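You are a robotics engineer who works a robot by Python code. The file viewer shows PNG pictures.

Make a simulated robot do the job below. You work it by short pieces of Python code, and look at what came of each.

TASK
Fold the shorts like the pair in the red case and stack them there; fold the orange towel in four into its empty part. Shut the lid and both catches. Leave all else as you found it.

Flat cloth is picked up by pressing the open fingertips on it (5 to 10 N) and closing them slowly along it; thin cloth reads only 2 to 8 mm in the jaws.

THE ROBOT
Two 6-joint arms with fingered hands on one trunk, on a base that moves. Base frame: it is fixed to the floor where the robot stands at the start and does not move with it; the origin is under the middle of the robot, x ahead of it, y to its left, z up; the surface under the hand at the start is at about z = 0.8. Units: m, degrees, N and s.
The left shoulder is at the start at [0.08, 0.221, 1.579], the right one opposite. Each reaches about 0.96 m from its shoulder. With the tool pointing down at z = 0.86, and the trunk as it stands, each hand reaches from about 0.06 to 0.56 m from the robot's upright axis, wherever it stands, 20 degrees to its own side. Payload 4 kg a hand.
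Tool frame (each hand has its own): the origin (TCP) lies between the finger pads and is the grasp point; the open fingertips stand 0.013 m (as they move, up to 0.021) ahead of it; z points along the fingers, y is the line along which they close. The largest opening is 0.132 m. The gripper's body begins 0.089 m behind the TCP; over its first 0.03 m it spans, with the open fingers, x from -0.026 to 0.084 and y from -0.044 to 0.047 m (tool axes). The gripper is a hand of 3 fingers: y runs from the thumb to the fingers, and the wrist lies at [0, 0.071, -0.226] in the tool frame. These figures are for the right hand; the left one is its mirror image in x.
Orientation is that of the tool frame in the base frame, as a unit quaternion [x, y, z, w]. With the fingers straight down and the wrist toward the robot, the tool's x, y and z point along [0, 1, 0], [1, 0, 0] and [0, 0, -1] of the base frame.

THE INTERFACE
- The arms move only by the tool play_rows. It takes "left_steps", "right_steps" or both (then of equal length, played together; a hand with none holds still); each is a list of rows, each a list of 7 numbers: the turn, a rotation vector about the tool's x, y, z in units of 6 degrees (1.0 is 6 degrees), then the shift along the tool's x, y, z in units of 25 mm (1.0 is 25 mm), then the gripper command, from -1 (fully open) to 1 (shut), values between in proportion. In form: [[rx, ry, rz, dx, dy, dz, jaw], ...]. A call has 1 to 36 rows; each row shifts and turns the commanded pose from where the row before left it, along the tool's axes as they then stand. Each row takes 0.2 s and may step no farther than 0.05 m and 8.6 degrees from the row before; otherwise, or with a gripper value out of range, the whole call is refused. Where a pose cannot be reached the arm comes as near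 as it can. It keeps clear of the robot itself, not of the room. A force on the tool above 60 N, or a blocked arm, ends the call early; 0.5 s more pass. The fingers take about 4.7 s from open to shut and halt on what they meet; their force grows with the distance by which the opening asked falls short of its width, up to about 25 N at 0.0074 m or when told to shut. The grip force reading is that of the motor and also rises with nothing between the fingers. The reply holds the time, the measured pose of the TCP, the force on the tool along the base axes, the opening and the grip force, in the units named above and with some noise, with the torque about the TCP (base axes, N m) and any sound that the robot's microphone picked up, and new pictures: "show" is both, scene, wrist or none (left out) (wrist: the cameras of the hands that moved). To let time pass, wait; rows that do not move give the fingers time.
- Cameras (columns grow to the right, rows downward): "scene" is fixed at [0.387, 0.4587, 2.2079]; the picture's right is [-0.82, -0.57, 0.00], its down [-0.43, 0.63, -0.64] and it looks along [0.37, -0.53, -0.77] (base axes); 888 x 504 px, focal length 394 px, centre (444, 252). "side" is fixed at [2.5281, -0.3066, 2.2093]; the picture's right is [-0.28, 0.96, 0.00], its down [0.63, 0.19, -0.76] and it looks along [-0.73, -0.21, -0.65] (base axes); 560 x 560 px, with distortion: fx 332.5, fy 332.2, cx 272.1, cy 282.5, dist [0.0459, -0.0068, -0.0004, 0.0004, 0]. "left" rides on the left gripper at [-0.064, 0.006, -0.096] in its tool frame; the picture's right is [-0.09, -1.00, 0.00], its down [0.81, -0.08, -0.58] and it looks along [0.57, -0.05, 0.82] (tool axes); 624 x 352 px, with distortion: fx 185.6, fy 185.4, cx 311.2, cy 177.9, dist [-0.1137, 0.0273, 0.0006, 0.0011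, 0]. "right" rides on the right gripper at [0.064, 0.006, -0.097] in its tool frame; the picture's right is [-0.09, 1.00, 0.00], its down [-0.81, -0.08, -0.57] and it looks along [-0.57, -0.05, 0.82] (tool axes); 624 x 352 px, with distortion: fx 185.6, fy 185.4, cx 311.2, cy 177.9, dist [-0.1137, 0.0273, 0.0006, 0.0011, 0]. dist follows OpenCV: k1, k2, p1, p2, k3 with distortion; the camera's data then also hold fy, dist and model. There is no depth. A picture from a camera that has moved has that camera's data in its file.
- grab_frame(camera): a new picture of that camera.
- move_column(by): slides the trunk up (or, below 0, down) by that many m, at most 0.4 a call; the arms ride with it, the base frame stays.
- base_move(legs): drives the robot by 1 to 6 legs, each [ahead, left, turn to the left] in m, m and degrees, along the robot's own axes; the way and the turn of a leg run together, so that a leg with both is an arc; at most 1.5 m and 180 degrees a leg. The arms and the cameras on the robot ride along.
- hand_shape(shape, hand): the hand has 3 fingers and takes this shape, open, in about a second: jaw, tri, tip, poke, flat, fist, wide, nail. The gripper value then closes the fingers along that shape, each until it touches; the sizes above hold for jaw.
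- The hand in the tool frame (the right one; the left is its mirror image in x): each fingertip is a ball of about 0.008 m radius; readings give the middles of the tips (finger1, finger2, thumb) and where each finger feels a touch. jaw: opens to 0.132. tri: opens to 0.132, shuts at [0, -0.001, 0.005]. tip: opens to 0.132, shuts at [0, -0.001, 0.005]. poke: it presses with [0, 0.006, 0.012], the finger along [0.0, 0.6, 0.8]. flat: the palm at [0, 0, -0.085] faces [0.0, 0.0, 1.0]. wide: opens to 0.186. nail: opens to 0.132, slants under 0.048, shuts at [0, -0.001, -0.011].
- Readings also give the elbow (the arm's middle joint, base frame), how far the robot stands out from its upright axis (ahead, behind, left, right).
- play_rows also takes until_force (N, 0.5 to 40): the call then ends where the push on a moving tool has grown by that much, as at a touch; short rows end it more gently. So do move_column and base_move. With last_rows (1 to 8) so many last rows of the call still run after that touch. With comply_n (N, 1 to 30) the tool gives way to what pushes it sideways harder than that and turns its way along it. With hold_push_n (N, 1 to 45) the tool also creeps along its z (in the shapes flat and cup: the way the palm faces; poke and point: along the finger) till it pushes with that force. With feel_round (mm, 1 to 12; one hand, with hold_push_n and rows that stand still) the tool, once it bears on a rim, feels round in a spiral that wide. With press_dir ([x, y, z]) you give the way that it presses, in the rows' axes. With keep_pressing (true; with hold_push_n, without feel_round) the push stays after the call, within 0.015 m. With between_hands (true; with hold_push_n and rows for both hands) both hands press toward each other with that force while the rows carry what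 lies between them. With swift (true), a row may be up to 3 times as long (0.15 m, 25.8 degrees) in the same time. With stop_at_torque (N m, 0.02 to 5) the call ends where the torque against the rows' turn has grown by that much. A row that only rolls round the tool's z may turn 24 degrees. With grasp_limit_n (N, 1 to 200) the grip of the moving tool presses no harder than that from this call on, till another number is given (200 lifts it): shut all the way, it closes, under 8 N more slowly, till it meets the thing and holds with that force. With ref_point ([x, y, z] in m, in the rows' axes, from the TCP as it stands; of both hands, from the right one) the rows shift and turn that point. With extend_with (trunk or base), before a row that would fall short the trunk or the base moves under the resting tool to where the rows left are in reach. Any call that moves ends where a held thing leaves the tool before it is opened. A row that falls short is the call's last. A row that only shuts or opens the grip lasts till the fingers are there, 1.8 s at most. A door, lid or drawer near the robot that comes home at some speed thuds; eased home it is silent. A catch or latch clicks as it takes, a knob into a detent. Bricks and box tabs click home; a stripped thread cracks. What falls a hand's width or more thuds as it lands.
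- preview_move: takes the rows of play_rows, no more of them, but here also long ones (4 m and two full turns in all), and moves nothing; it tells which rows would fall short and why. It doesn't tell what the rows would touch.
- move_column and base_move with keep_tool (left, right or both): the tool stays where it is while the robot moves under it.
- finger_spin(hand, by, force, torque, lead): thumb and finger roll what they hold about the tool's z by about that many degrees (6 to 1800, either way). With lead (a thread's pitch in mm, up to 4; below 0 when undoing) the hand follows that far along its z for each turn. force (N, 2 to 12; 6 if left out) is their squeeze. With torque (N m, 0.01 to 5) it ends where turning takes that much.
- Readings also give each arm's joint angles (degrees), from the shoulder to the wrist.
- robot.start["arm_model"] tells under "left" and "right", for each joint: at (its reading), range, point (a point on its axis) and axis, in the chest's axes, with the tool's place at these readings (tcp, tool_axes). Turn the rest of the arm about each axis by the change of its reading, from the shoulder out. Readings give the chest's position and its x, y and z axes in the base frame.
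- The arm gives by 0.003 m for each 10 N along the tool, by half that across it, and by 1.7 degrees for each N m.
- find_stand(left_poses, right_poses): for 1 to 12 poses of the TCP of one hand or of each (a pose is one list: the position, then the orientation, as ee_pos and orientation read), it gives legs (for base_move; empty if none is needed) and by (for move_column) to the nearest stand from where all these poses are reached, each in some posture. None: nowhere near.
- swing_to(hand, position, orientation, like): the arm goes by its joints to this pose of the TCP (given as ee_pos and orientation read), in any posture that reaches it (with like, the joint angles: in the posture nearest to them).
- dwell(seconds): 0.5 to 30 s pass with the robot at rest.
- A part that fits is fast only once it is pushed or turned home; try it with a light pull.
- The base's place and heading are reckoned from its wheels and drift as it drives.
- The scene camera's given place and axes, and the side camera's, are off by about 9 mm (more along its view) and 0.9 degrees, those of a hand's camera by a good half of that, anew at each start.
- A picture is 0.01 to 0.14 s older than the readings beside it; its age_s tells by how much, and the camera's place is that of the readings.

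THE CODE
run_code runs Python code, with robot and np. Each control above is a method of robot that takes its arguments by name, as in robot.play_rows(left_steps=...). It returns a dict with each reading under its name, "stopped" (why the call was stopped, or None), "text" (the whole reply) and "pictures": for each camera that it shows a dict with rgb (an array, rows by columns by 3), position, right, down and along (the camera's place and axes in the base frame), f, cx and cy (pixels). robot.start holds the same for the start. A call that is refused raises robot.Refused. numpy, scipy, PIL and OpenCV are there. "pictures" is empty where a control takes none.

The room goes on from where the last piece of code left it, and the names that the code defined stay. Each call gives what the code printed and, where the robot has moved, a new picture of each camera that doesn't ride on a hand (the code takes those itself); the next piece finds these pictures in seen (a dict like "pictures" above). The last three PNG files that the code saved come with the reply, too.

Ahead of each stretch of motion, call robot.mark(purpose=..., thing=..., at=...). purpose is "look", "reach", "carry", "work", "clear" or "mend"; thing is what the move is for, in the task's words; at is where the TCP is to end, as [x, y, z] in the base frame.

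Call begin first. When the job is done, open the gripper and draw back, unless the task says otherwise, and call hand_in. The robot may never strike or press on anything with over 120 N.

Request:
begin()

```text
The code runs in /workdir/runs/start0.
time: 0.0
left_ee_pos: [0.3569, 0.5055, 0.9187]
left_orientation: [0.707, 0.707, -0.001, 0.0]
left_force: [0.0, 0.0, 0.0]
left_ft_torque: [0.0, 0.0, 0.0]
left_opening: 0.1319
left_gripper_force: 0.1
left_shape: jaw
left_fingertips: [[-0.0116, 0.074, 0.0057], [0.0115, 0.0746, 0.0043], [0.0004, -0.0748, 0.0045]]
left_joint angles: [39.5, 11.3, 0.0, 72.9, -26.6, -114.5, -44.0]
left_elbow: [0.165, 0.291, 1.218]
right_ee_pos: [0.5497, -0.2106, 0.9185]
right_orientation: [0.707, 0.707, -0.001, -0.001]
right_force: [0.0, 0.0, 0.0]
right_ft_torque: [0.0, 0.0, 0.0]
right_opening: 0.1319
right_gripper_force: 0.0
right_shape: jaw
right_fingertips: [[0.012, 0.0742, 0.0051], [-0.012, 0.074, 0.0049], [-0.0004, -0.0754, 0.005]]
right_joint angles: [-1.0, 29.5, 0.0, 45.4, 0.8, -114.9, 1.0]
right_elbow: [0.298, -0.217, 1.271]
trunk travel left (down, up): [-0.831, 0.009]
robot x, y, heading: [0.0002, -0.0043, -0.3]
stands out: [0.68, 0.29, 0.56, 0.29]
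chest position: [0.004, 0.0011, 1.5786]
chest axes: [[1.0, 0.0, -0.0025], [0.0, 1.0, -0.0007], [0.0025, 0.0007, 1.0]]
at 0 s; pictures: scene, side
```

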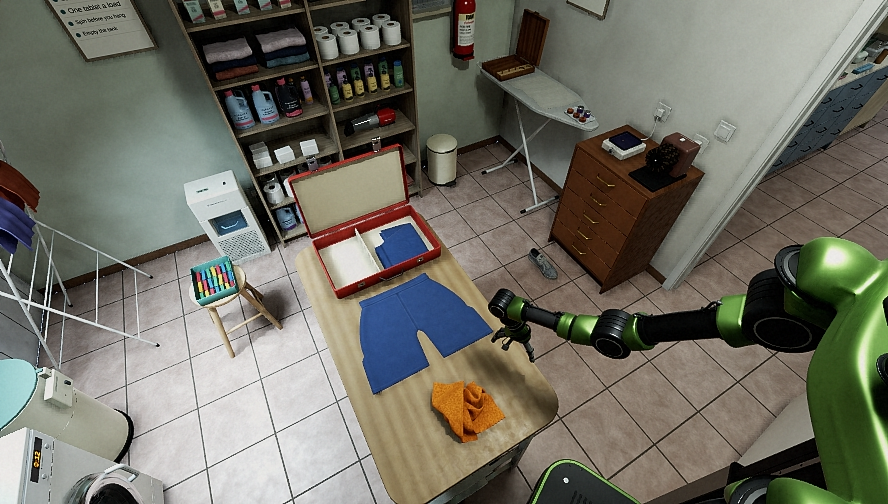

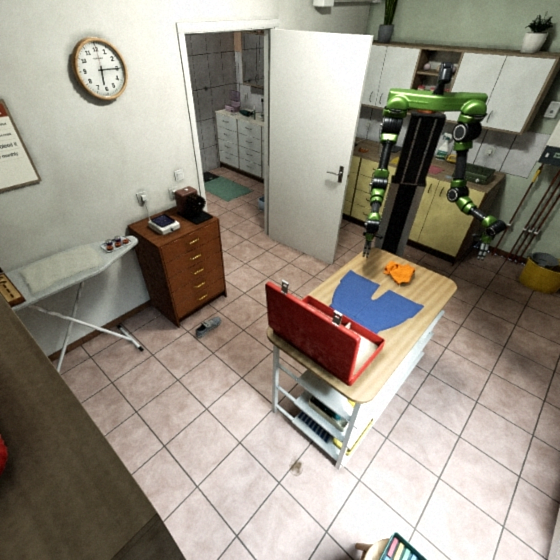

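```python
import cv2, json
from PIL import Image
print(robot.start.keys())
for k,v in robot.start.items():
    if k not in ('pictures','text','arm_model'): print(k,v)
print(robot.start['arm_model'])
for k,v in robot.start['pictures'].items():
    print(k,{a:(b if a!='rgb' else b.shape) for a,b in v.items()})
sc=robot.start['pictures']['scene']; sd=robot.start['pictures']['side']
def crop(p,box,s,name):
    im=Image.fromarray(np.asarray(p['rgb'] if isinstance(p,dict) else p).astype(np.uint8)).crop(box)
    im=im.resize((im.width*s,im.height*s),Image.BICUBIC); im.save(name)
crop(sc,(270,130,580,504),3,'a.png')
crop(sd,(240,230,480,480),4,'b.png')
```

```text
dict_keys(['stopped', 'text', 'time', 'left_ee_pos', 'left_orientation', 'left_force', 'left_ft_torque', 'left_opening', 'left_gripper_force', 'left_shape', 'left_fingertips', 'left_joint angles', 'left_elbow', 'right_ee_pos', 'right_orientation', 'right_force', 'right_ft_torque', 'right_opening', 'right_gripper_force', 'right_shape', 'right_fingertips', 'right_joint angles', 'right_elbow', 'trunk travel left (down, up)', 'robot x, y, heading', 'stands out', 'chest position', 'chest axes', 'pictures', 'arm_model'])
stopped None
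time 0.0
left_ee_pos [0.3569, 0.5055, 0.9187]
left_orientation [0.707, 0.707, -0.001, 0.0]
left_force [0.0, 0.0, 0.0]
left_ft_torque [0.0, 0.0, 0.0]
left_opening 0.1319
left_gripper_force 0.1
left_shape jaw
left_fingertips [[-0.0116, 0.074, 0.0057], [0.0115, 0.0746, 0.0043], [0.0004, -0.0748, 0.0045]]
left_joint angles [39.5, 11.3, 0.0, 72.9, -26.6, -114.5, -44.0]
left_elbow [0.165, 0.291, 1.218]
right_ee_pos [0.5497, -0.2106, 0.9185]
right_orientation [0.707, 0.707, -0.001, -0.001]
right_force [0.0, 0.0, 0.0]
right_ft_torque [0.0, 0.0, 0.0]
right_opening 0.1319
right_gripper_force 0.0
right_shape jaw
right_fingertips [[0.012, 0.0742, 0.0051], [-0.012, 0.074, 0.0049], [-0.0004, -0.0754, 0.005]]
right_joint angles [-1.0, 29.5, 0.0, 45.4, 0.8, -114.9, 1.0]
right_elbow [0.298, -0.217, 1.271]
trunk travel left (down, up) [-0.831, 0.009]
robot x, y, heading [0.0002, -0.0043, -0.3]
stands out [0.68, 0.29, 0.56, 0.29]
chest position [0.004, 0.0011, 1.5786]
chest axes [[1.0, 0.0, -0.0025], [0.0, 1.0, -0.0007], [0.0025, 0.0007, 1.0]]
{'left': {'at': [39.47, 11.28, 0.0, 72.87, -26.62, -114.54, -44.0], 'range': [[-107.0, 107.0], [-66.0, 124.0], [0.0, 0.0], [2.0, 147.0], [-164.0, 164.0], [-115.0, 115.0], [-172.0, 172.0]], 'point': [[0.0757, 0.2197, 0.1041], [0.076, 0.2198, 0.0005], [0.0933, 0.2338, -0.1098], [0.1623, 0.2903, -0.3596], [0.2435, 0.3571, -0.4082], [0.4221, 0.5042, -0.4314], [0.3773, 0.5042, -0.4851]], 'axis': [[-0.0025, -0.0007, 1.0], [0.6357, -0.7719, 0.0011], [0.0, 0.0, 0.0], [0.6357, -0.7719, 0.0011], [-0.7682, -0.6324, 0.0995], [0.5342, -0.7188, -0.4449], [0.6401, 0.0001, 0.7683]], 'slides': [False, False, False, False, False, False, False], 'tcp': [0.3522, 0.5042, -0.6572], 'tool_axes': [[-0.0006, 1.0, 0.0004], [1.0, 0.0006, 0.0035], [0.0035, 0.0004, -1.0]]}, 'right':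 {'at': [-0.98, 29.51, 0.0, 45.42, 0.78, -114.93, 1.03], 'range': [[-107.0, 107.0], [-66.0, 124.0], [0.0, 0.0], [2.0, 147.0], [-164.0, 164.0], [-115.0, 115.0], [-172.0, 172.0]], 'point': [[0.0757, -0.222, 0.1038], [0.076, -0.2219, 0.0002], [0.1317, -0.2209, -0.0976], [0.2945, -0.2179, -0.3069], [0.3905, -0.2163, -0.3717], [0.6152, -0.2124, -0.4316], [0.5703, -0.2122, -0.4854]], 'axis': [[0.0025, 0.0007, -1.0], [0.0172, -0.9999, -0.0006], [0.0, 0.0, 0.0], [0.0172, -0.9999, -0.0006], [0.9661, 0.0168, -0.2575], [0.0137, -0.9998, -0.0137], [-0.6409, 0.0017, -0.7676]], 'slides': [False, False, False, False, False, False, False], 'tcp': [0.545, -0.2119, -0.6574], 'tool_axes': [[0.0001, 1.0, 0.0022], [1.0, -0.0001, 0.0024], [0.0024, 0.0022, -1.0]]}}
scene {'position': array([0.387 , 0.4587, 2.2079]), 'right': array([-0.823, -0.568,  0.   ]), 'down': array([-0.4348,  0.6301, -0.6434]), 'along': array([ 0.3654, -0.5295, -0.7655]), 'f': 393.6, 'cx': 444.0, 'cy': 252.0, 'age_s': 0.108, 'rgb': (504, 888, 3)}
right {'position': array([ 0.5562, -0.1469,  1.0142]), 'right': array([ 0.9957, -0.0933, -0.0026]), 'down': array([-0.0749, -0.8155,  0.5739]), 'along': array([-0.0558, -0.5711, -0.819 ]), 'f': 185.6, 'cx': 311.2, 'cy': 177.9, 'fy': 185.4, 'dist': array([-0.1137,  0.0273,  0.0006,  0.0011,  0.    ]), 'model': 'radial', 'age_s': 0.117, 'rgb': (352, 624, 3)}
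left {'position': array([0.3634, 0.442 , 1.0151]), 'right': array([-0.9957, -0.0927,  0.0014]), 'down': array([-0.0751,  0.8145,  0.5752]), 'along': array([-0.0544,  0.5726, -0.818 ]), 'f': 185.6, 'cx': 311.2, 'cy': 177.9, 'fy': 185.4, 'dist': array([-0.1137,  0.0273,  0.0006,  0.0011,  0.    ]), 'model': 'radial', 'age_s': 0.101, 'rgb': (352, 624, 3)}
side {'position': array([ 2.5281, -0.3066,  2.2093]), 'right': array([-0.2831,  0.9591,  0.    ]), 'down': array([ 0.6274,  0.1852, -0.7564]), 'along': array([-0.7254, -0.2141, -0.6541]), 'f': 332.5, 'cx': 272.1, 'cy': 282.5, 'fy': 332.2, 'dist': array([ 0.0459, -0.0068, -0.0004,  0.0004,  0.    ]), 'model': 'radial', 'age_s': 0.111, 'rgb': (560, 560, 3)}
at 0 s; pictures: a.png, b.png
```

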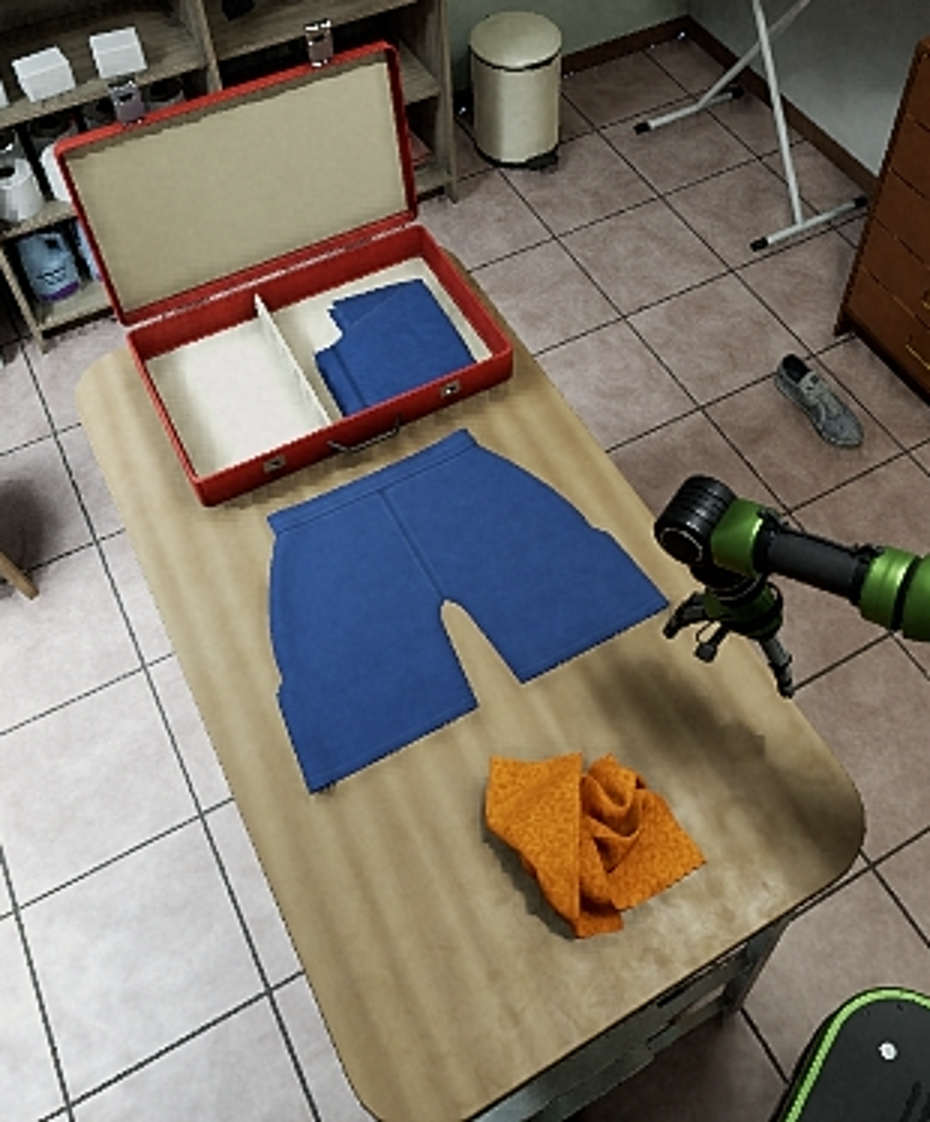

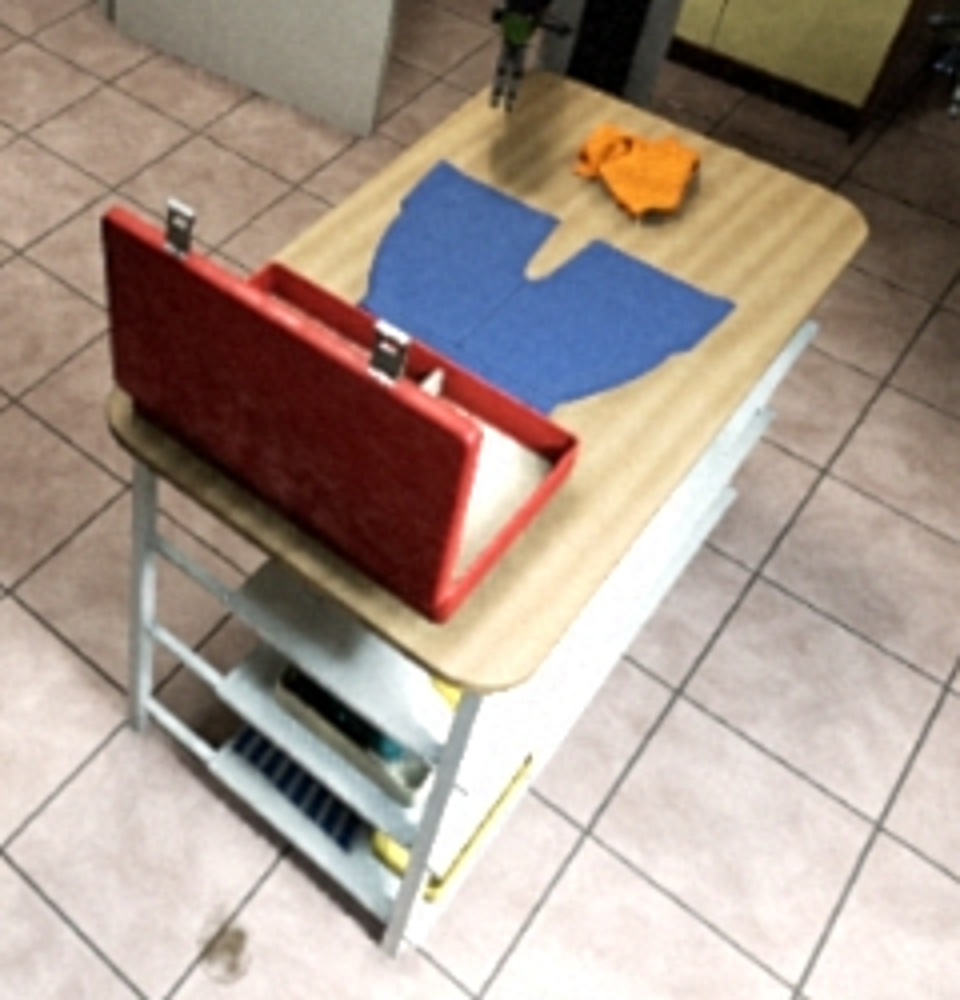

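```python
from scipy.spatial.transform import Rotation as Rot
from PIL import ImageDraw
def camR(p): 
    R=np.array([p['right'],p['down'],p['along']],float)
    return R
def proj(p,P):
    P=np.atleast_2d(np.asarray(P,float))
    c=(P-np.asarray(p['position']))@camR(p).T
    x=c[:,0]/c[:,2]; y=c[:,1]/c[:,2]
    if 'dist' in p and p['dist'] is not None:
        k1,k2,p1,p2,k3=p['dist']; r2=x*x+y*y
        rad=1+k1*r2+k2*r2**2+k3*r2**3
        x,y=x*rad+2*p1*x*y+p2*(r2+2*x*x), y*rad+p1*(r2+2*y*y)+2*p2*x*y
    u=p['f']*x+p['cx']; v=p.get('fy',p['f'])*y+p['cy']
    u=np.where(c[:,2]>0.01,u,-1e4)
    return np.stack([u,v],1)
def ray(p,u,v):
    x=(u-p['cx'])/p['f']; y=(v-p['cy'])/p.get('fy',p['f'])
    if 'dist' in p and p['dist'] is not None:
        k1,k2,p1,p2,k3=p['dist']; x0,y0=x,y
        for i in range(50):
            r2=x*x+y*y; rad=1+k1*r2+k2*r2**2+k3*r2**3
            x,y=(x0-(2*p1*x*y+p2*(r2+2*x*x)))/rad,(y0-(p1*(r2+2*y*y)+2*p2*x*y))/rad
    d=np.array([x,y,1.])@camR(p); return d/np.linalg.norm(d)
def bp(p,u,v,z):
    d=ray(p,u,v); o=np.asarray(p['position']); return o+d*(z-o[2])/d[2]
def tri(obs):
    A=np.zeros((3,3)); b=np.zeros(3)
    for p,u,v in obs:
        d=ray(p,u,v); M=np.eye(3)-np.outer(d,d); A+=M; b+=M@np.asarray(p['position'])
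    X=np.linalg.solve(A,b)
    return X,[float(np.linalg.norm(np.cross(X-p['position'],ray(p,u,v)))) for p,u,v in obs]
def ortho(p,z,xr,yr,res=0.001,name=None,grid=0.1,img=None,marks=None):
    # picture: up = +x, left = +y
    xs=np.arange(xr[1],xr[0],-res); ys=np.arange(yr[1],yr[0],-res)
    X,Y=np.meshgrid(xs,ys,indexing='ij')
    uv=proj(p,np.stack([X.ravel(),Y.ravel(),np.full(X.size,z)],1)).astype(np.float32)
    src=np.asarray(p['rgb'] if img is None else img).astype(np.uint8)
    out=cv2.remap(src,uv[:,0].reshape(X.shape),uv[:,1].reshape(X.shape),cv2.INTER_CUBIC)
    if name:
        im=Image.fromarray(out); d=ImageDraw.Draw(im,'RGBA')
        if grid:
            for x in np.arange(np.ceil(xr[0]/grid)*grid,xr[1],grid):
                r=(xr[1]-x)/res; d.line([(0,r),(im.width,r)],fill=(255,255,255,70)); d.text((2,r+1),'%.2f'%x,fill=(255,255,0,255))
            for y in np.arange(np.ceil(yr[0]/grid)*grid,yr[1],grid):
                c=(yr[1]-y)/res; d.line([(c,0),(c,im.height)],fill=(255,255,255,70)); d.text((c+2,2),'%.2f'%y,fill=(255,255,0,255))
        for m in (marks or []):
            r=(xr[1]-m[0])/res;c=(yr[1]-m[1])/res; d.ellipse([c-3,r-3,c+3,r+3],outline=(255,0,255,255))
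        im.save(name)
    return out
ortho(sc,0.8,(0.3,1.9),(-0.9,0.5),0.0015,'a.png')
ortho(sd,0.8,(0.3,1.9),(-0.9,0.5),0.0015,'b.png')
a=np.vstack([robot.start['pictures']['left']['rgb'],robot.start['pictures']['right']['rgb']]); crop(a,(0,0,624,704),2,'c.png')
```

```text
at 0 s; pictures: a.png, b.png, c.png
```

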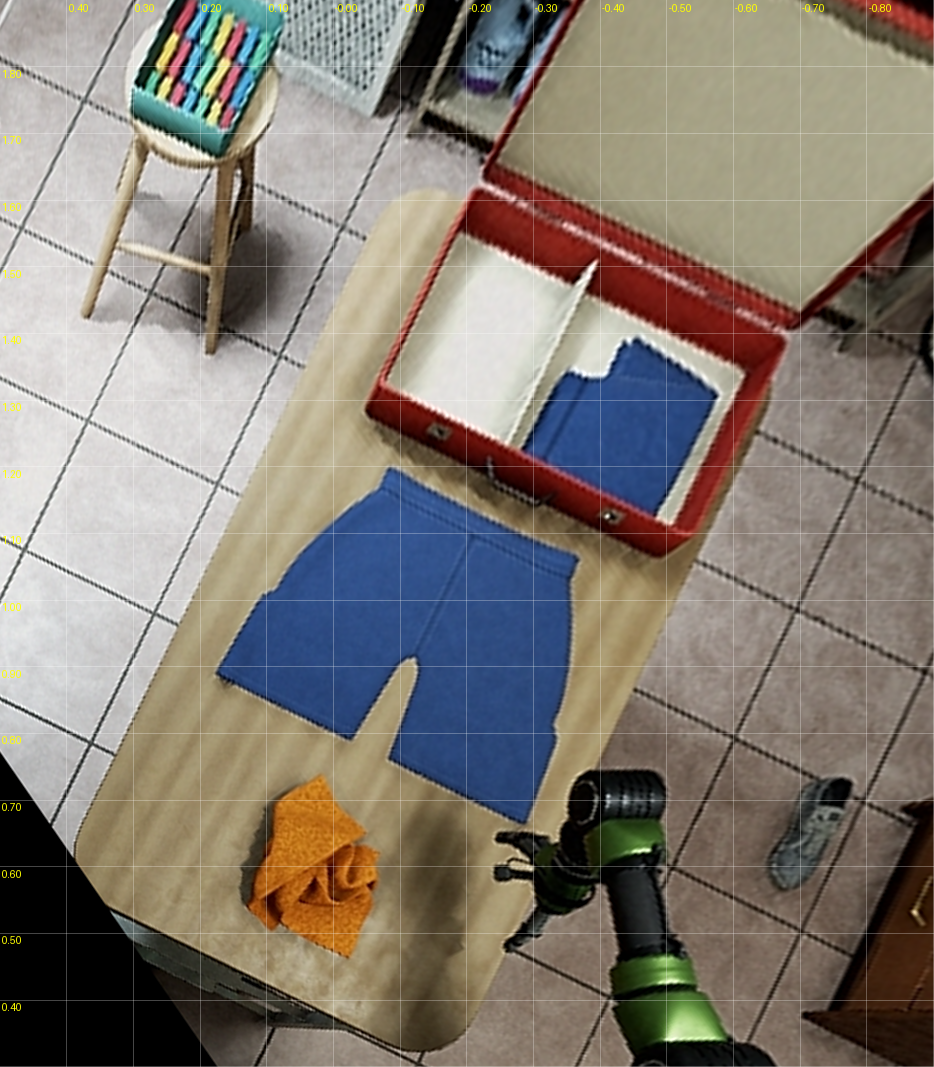

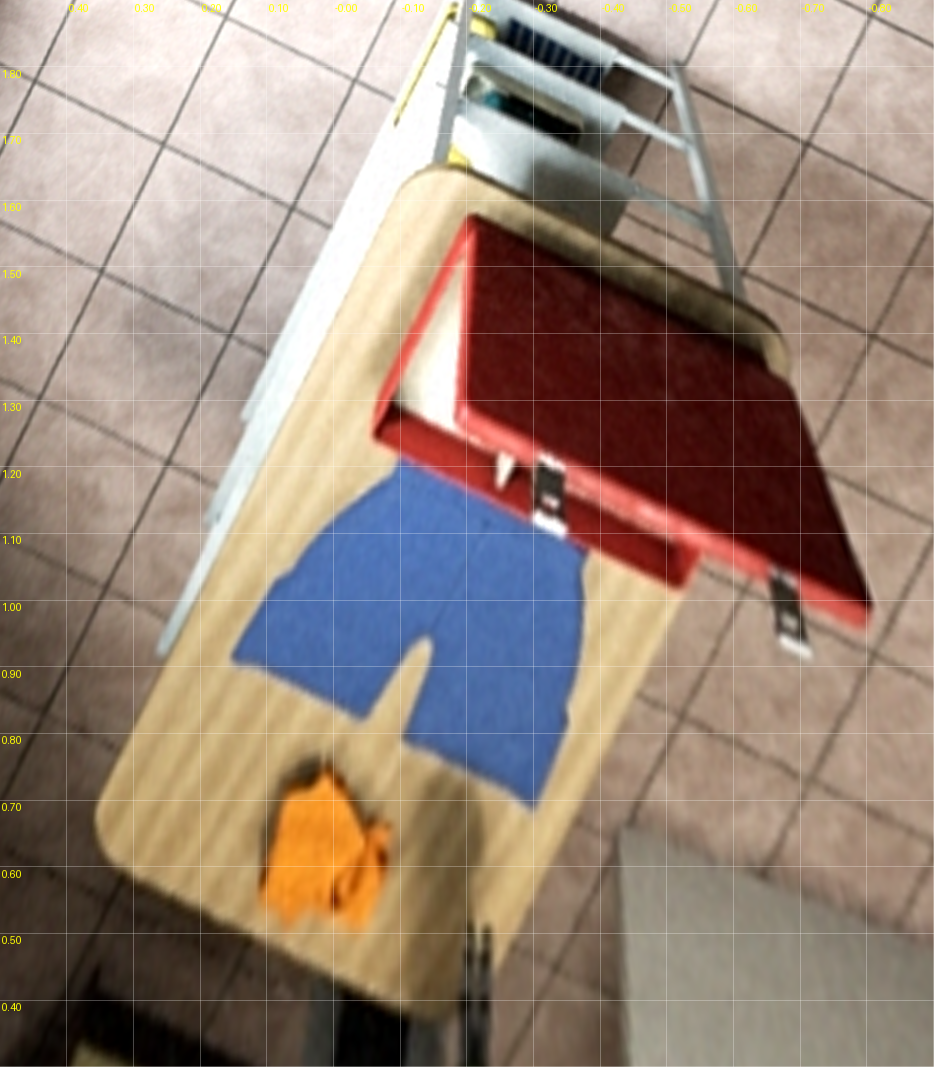

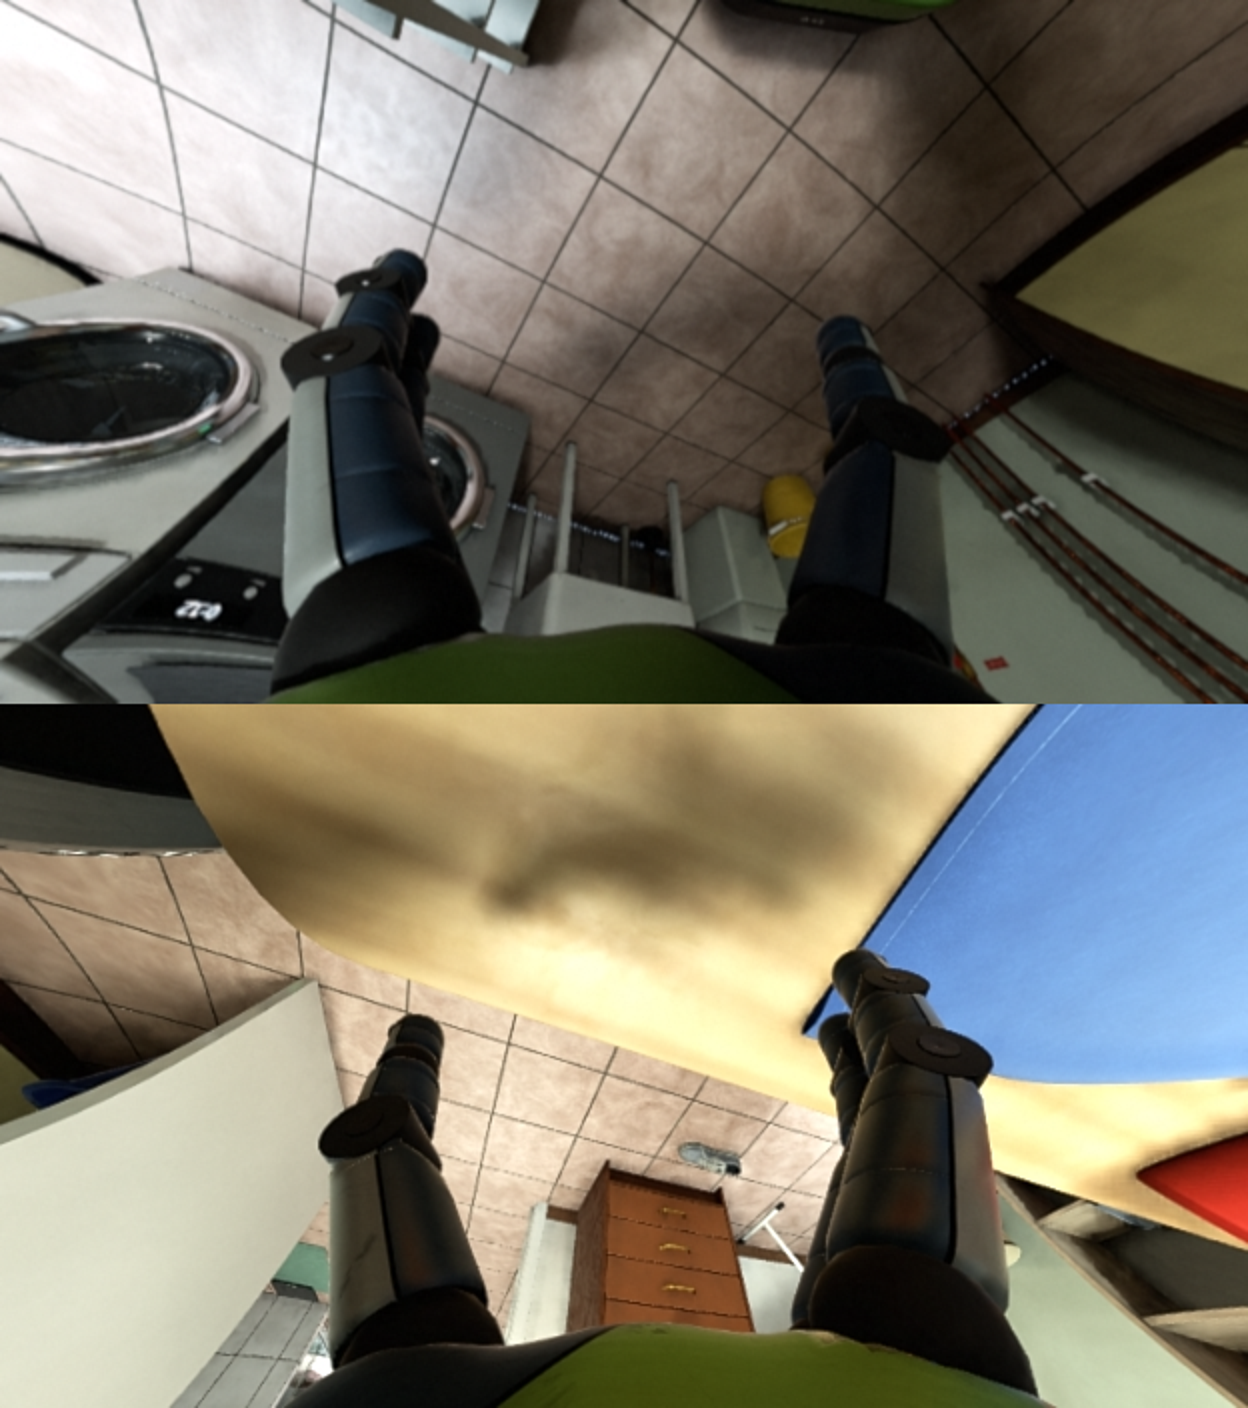

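```python
def avg(cam,n=8):
    ps=[robot.grab_frame(camera=cam) for i in range(n)]
    ps=[p['pictures'][cam] if 'pictures' in p else p for p in ps]
    p=dict(ps[-1]); p['rgb']=np.mean([q['rgb'].astype(float) for q in ps],0).round().astype(np.uint8); return p
r=robot.grab_frame(camera='scene'); print(r.keys(), r.get('text'))
sc=avg('scene',12); sd=avg('side',12)
sc0,sd0=sc,sd
def crop(p,box,s,name,gamma=1.0):
    a=np.asarray(p['rgb'] if isinstance(p,dict) else p).astype(np.uint8)
    a=a[box[1]:box[3],box[0]:box[2]]
    a=cv2.resize(a,None,fx=s,fy=s,interpolation=cv2.INTER_CUBIC)
    if gamma!=1: a=(255*(a/255.)**gamma).astype(np.uint8)
    Image.fromarray(a).save(name); return a
crop(sc,(350,205,450,295),10,'a.png',0.7)
crop(sc,(420,370,520,450),10,'b.png',0.9)
crop(sc,(280,130,450,310),6,'c.png',0.8)
```

```text
dict_keys(['stopped', 'text', 'taken', 'pictures']) taken
at 0 s; pictures: a.png, b.png, c.png
```

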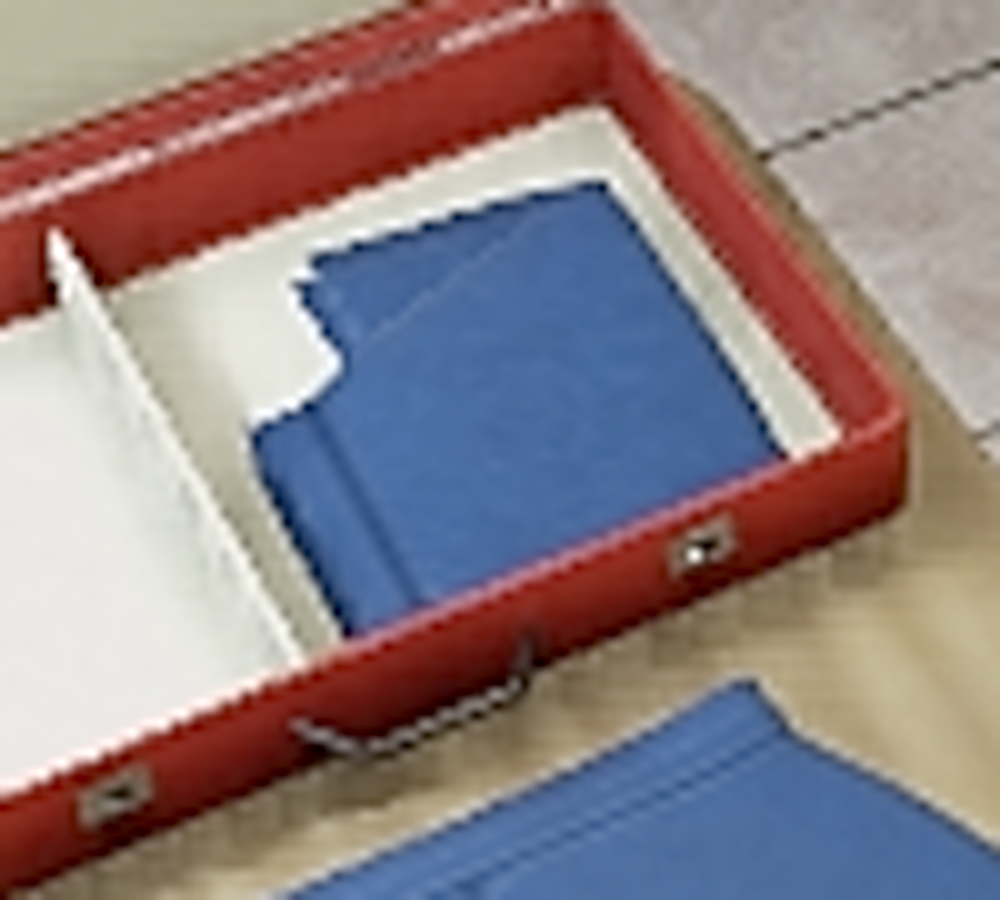

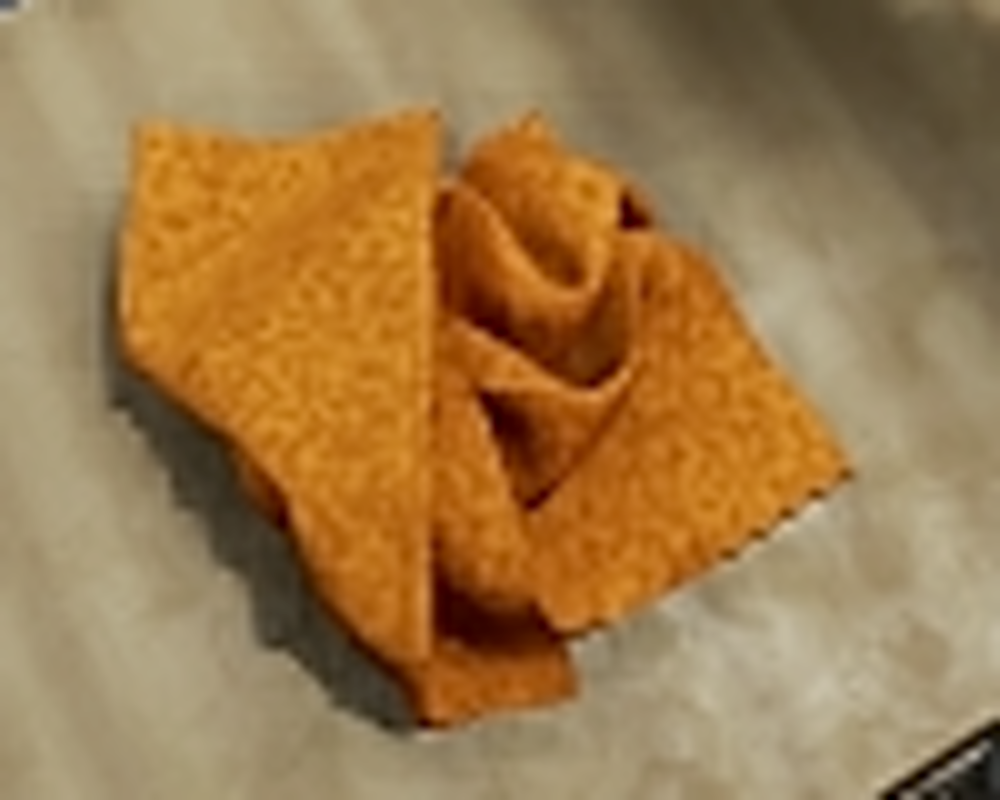

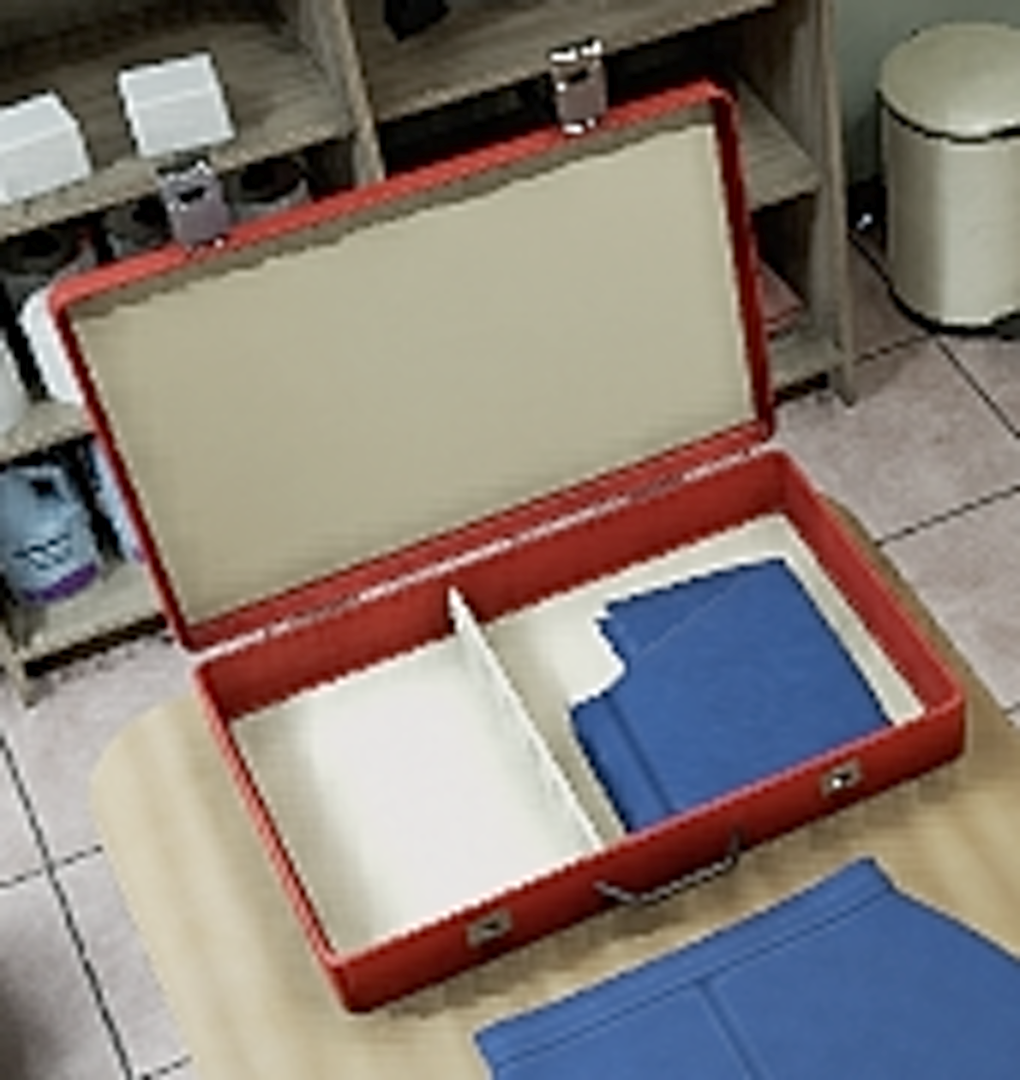

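```python
TH=np.radians(-25.3); EU=np.array([np.cos(TH),np.sin(TH),0]); EV=np.array([-np.sin(TH),np.cos(TH),0]); EZ=np.array([0,0,1.])
def W(u,v,z=0.8): return EU*u+EV*v+EZ*z
def T(P): P=np.asarray(P,float); return np.array([P@EU,P@EV,P@EZ]).T
def orthoT(p,z,ur,vr,res=0.001,name=None,grid=0.05,marks=None,gamma=1.0,lines=None):
    us=np.arange(ur[1],ur[0],-res); vs=np.arange(vr[1],vr[0],-res)
    U,V=np.meshgrid(us,vs,indexing='ij')
    P=U.reshape(-1,1)*EU+V.reshape(-1,1)*EV+z*EZ
    uv=proj(p,P).astype(np.float32)
    out=cv2.remap(np.asarray(p['rgb']).astype(np.uint8),uv[:,0].reshape(U.shape),uv[:,1].reshape(U.shape),cv2.INTER_CUBIC)
    if gamma!=1: out=(255*(out/255.)**gamma).astype(np.uint8)
    im=Image.fromarray(out); d=ImageDraw.Draw(im,'RGBA')
    if grid:
        for x in np.arange(np.ceil(ur[0]/grid)*grid,ur[1],grid):
            r=(ur[1]-x)/res; d.line([(0,r),(im.width,r)],fill=(255,255,255,60)); d.text((2,r+1),'%.2f'%x,fill=(255,255,0,255))
        for y in np.arange(np.ceil(vr[0]/grid)*grid,vr[1],grid):
            c=(vr[1]-y)/res; d.line([(c,0),(c,im.height)],fill=(255,255,255,60)); d.text((c+2,2),'%.2f'%y,fill=(255,255,0,255))
    for m in (marks or []):
        r=(ur[1]-m[0])/res;c=(vr[1]-m[1])/res; d.ellipse([c-3,r-3,c+3,r+3],outline=(255,0,255,255))
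    for L in (lines or []):
        d.line([((vr[1]-m[1])/res,(ur[1]-m[0])/res) for m in L],fill=(0,255,0,200))
    if name: im.save(name)
    return np.asarray(im)
orthoT(sc,0.8,(0.25,1.65),(-0.1,0.7),0.001,'a.png')
orthoT(sc,0.815,(1.15,1.6),(0.0,0.6),0.0005,'b.png',gamma=0.7)
orthoT(sd,0.8,(0.25,1.65),(-0.1,0.7),0.001,'c.png')
```

```text
at 0 s; pictures: a.png, b.png, c.png
```

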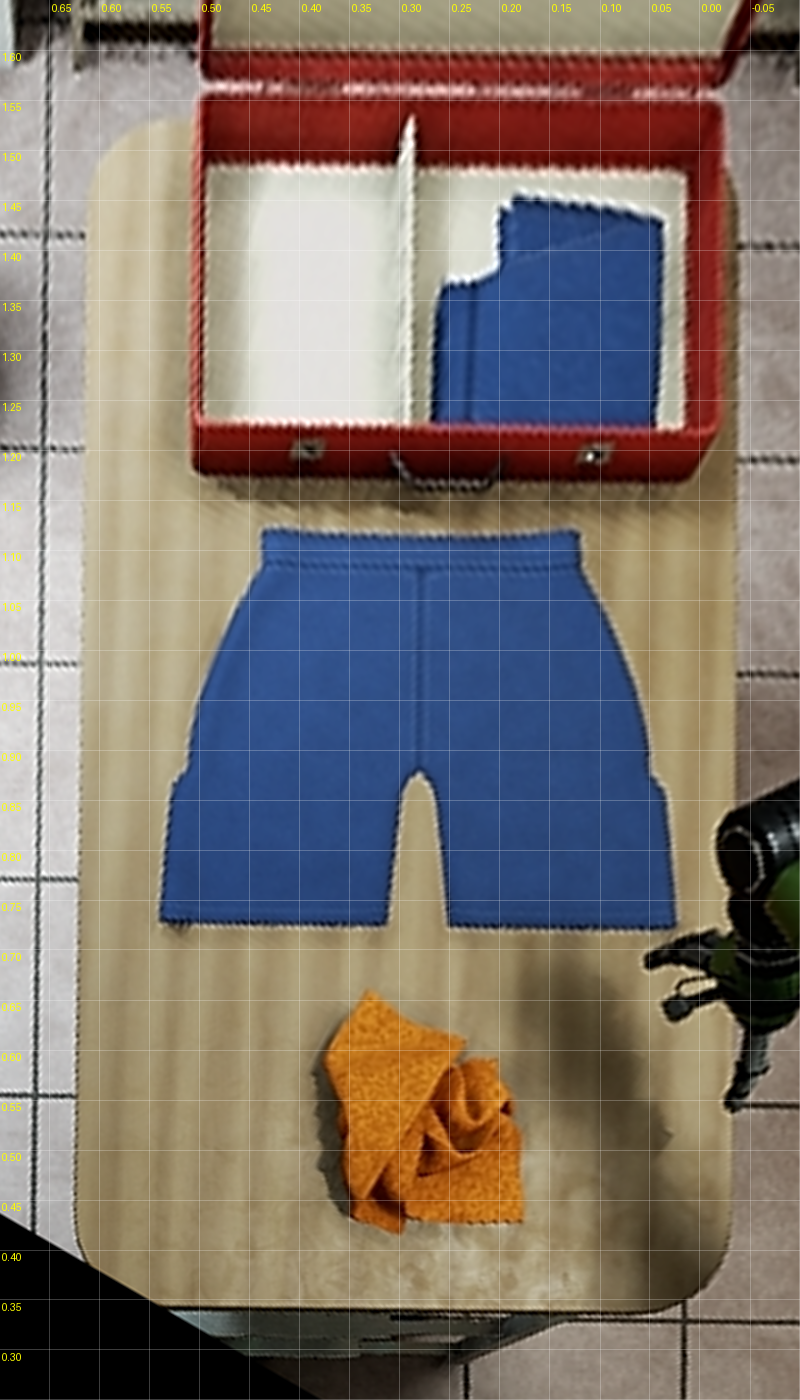

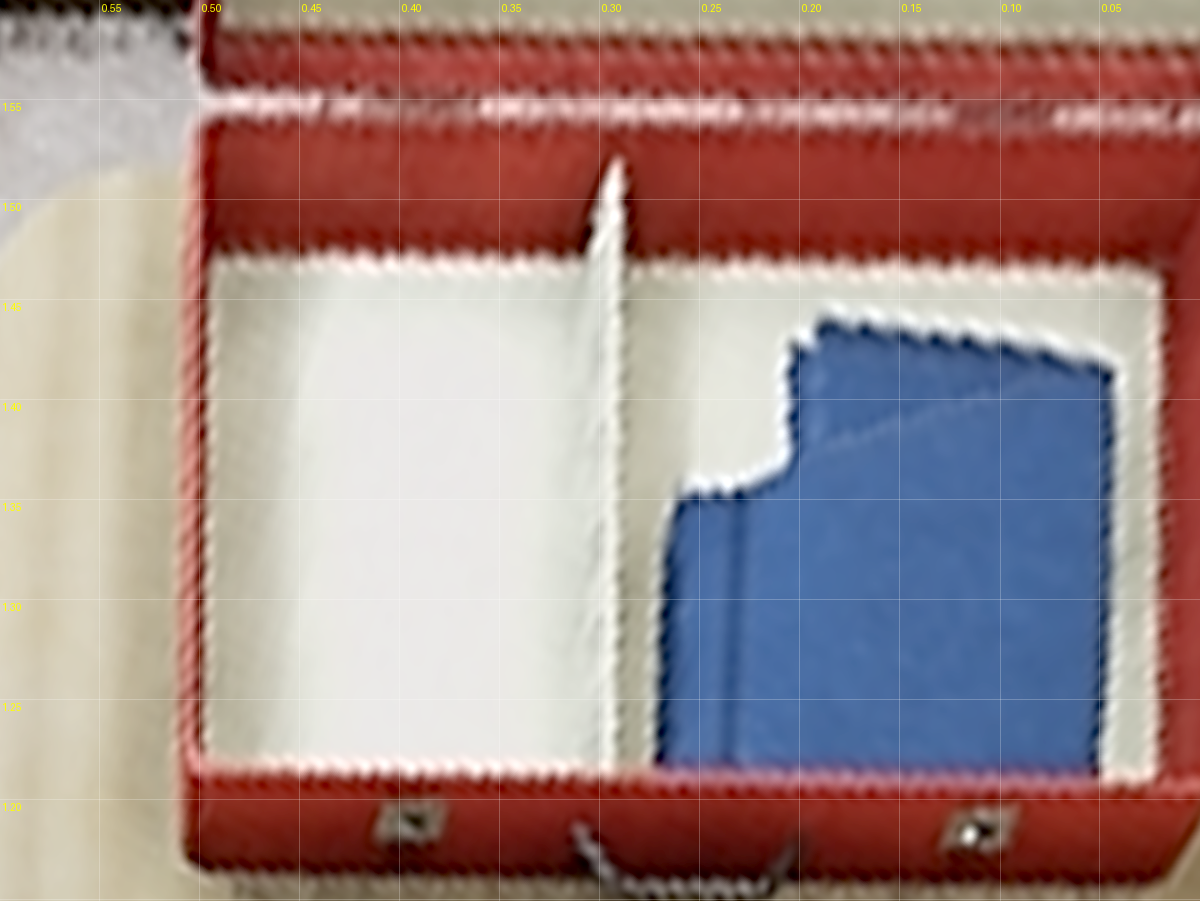

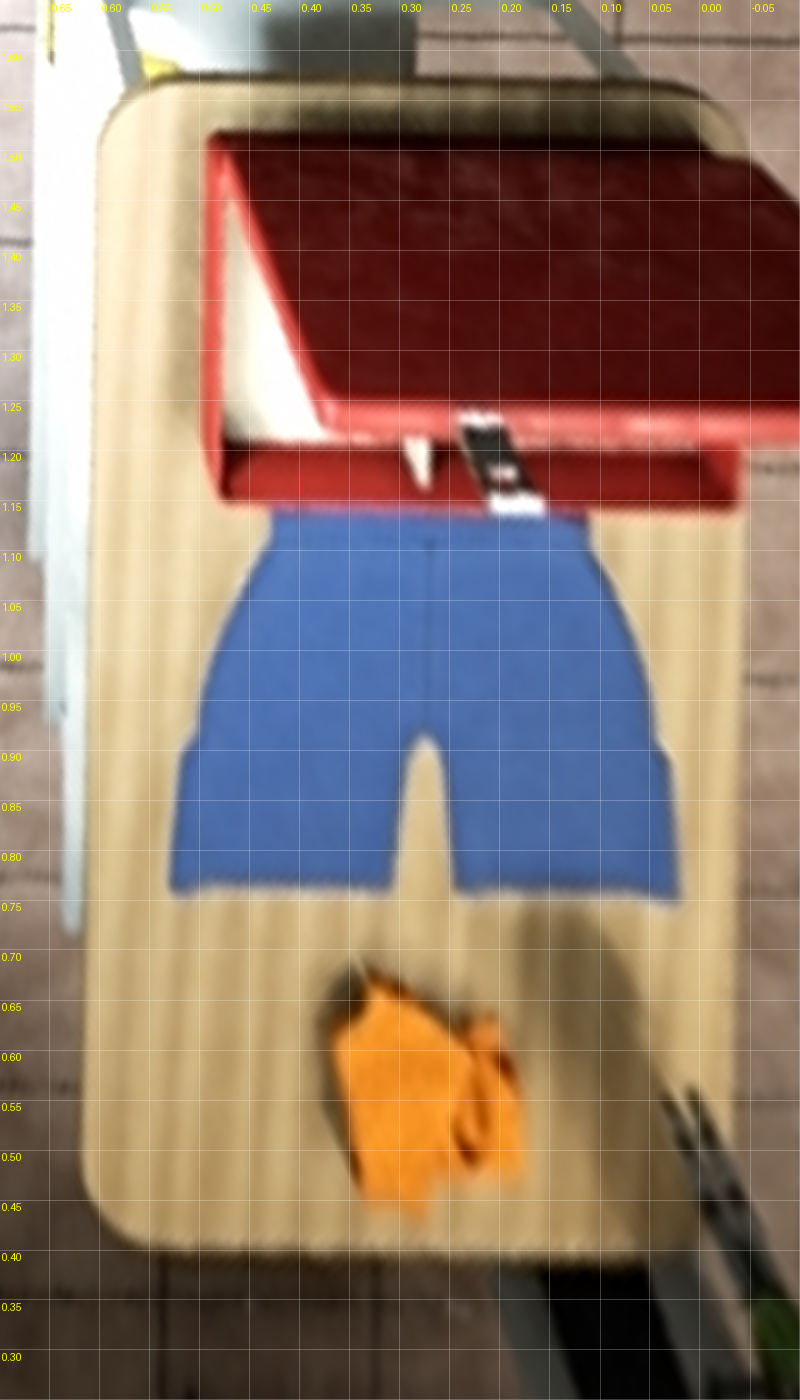

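```python
orthoT(sc,0.0,(-0.7,2.5),(-1.4,2.0),0.003,'a.png',grid=0.2,gamma=0.7,lines=[[(0.345,-0.035),(0.345,0.62),(1.535,0.62),(1.535,-0.035),(0.345,-0.035)]])
orthoT(sd,0.0,(-0.7,2.5),(-1.4,2.0),0.003,'b.png',grid=0.2,gamma=0.8,lines=[[(0.345,-0.035),(0.345,0.62),(1.535,0.62),(1.535,-0.035),(0.345,-0.035)]])
crop(sd,(330,40,560,300),4,'c.png',0.7)
```

```text
at 0 s; pictures: a.png, b.png, c.png
```

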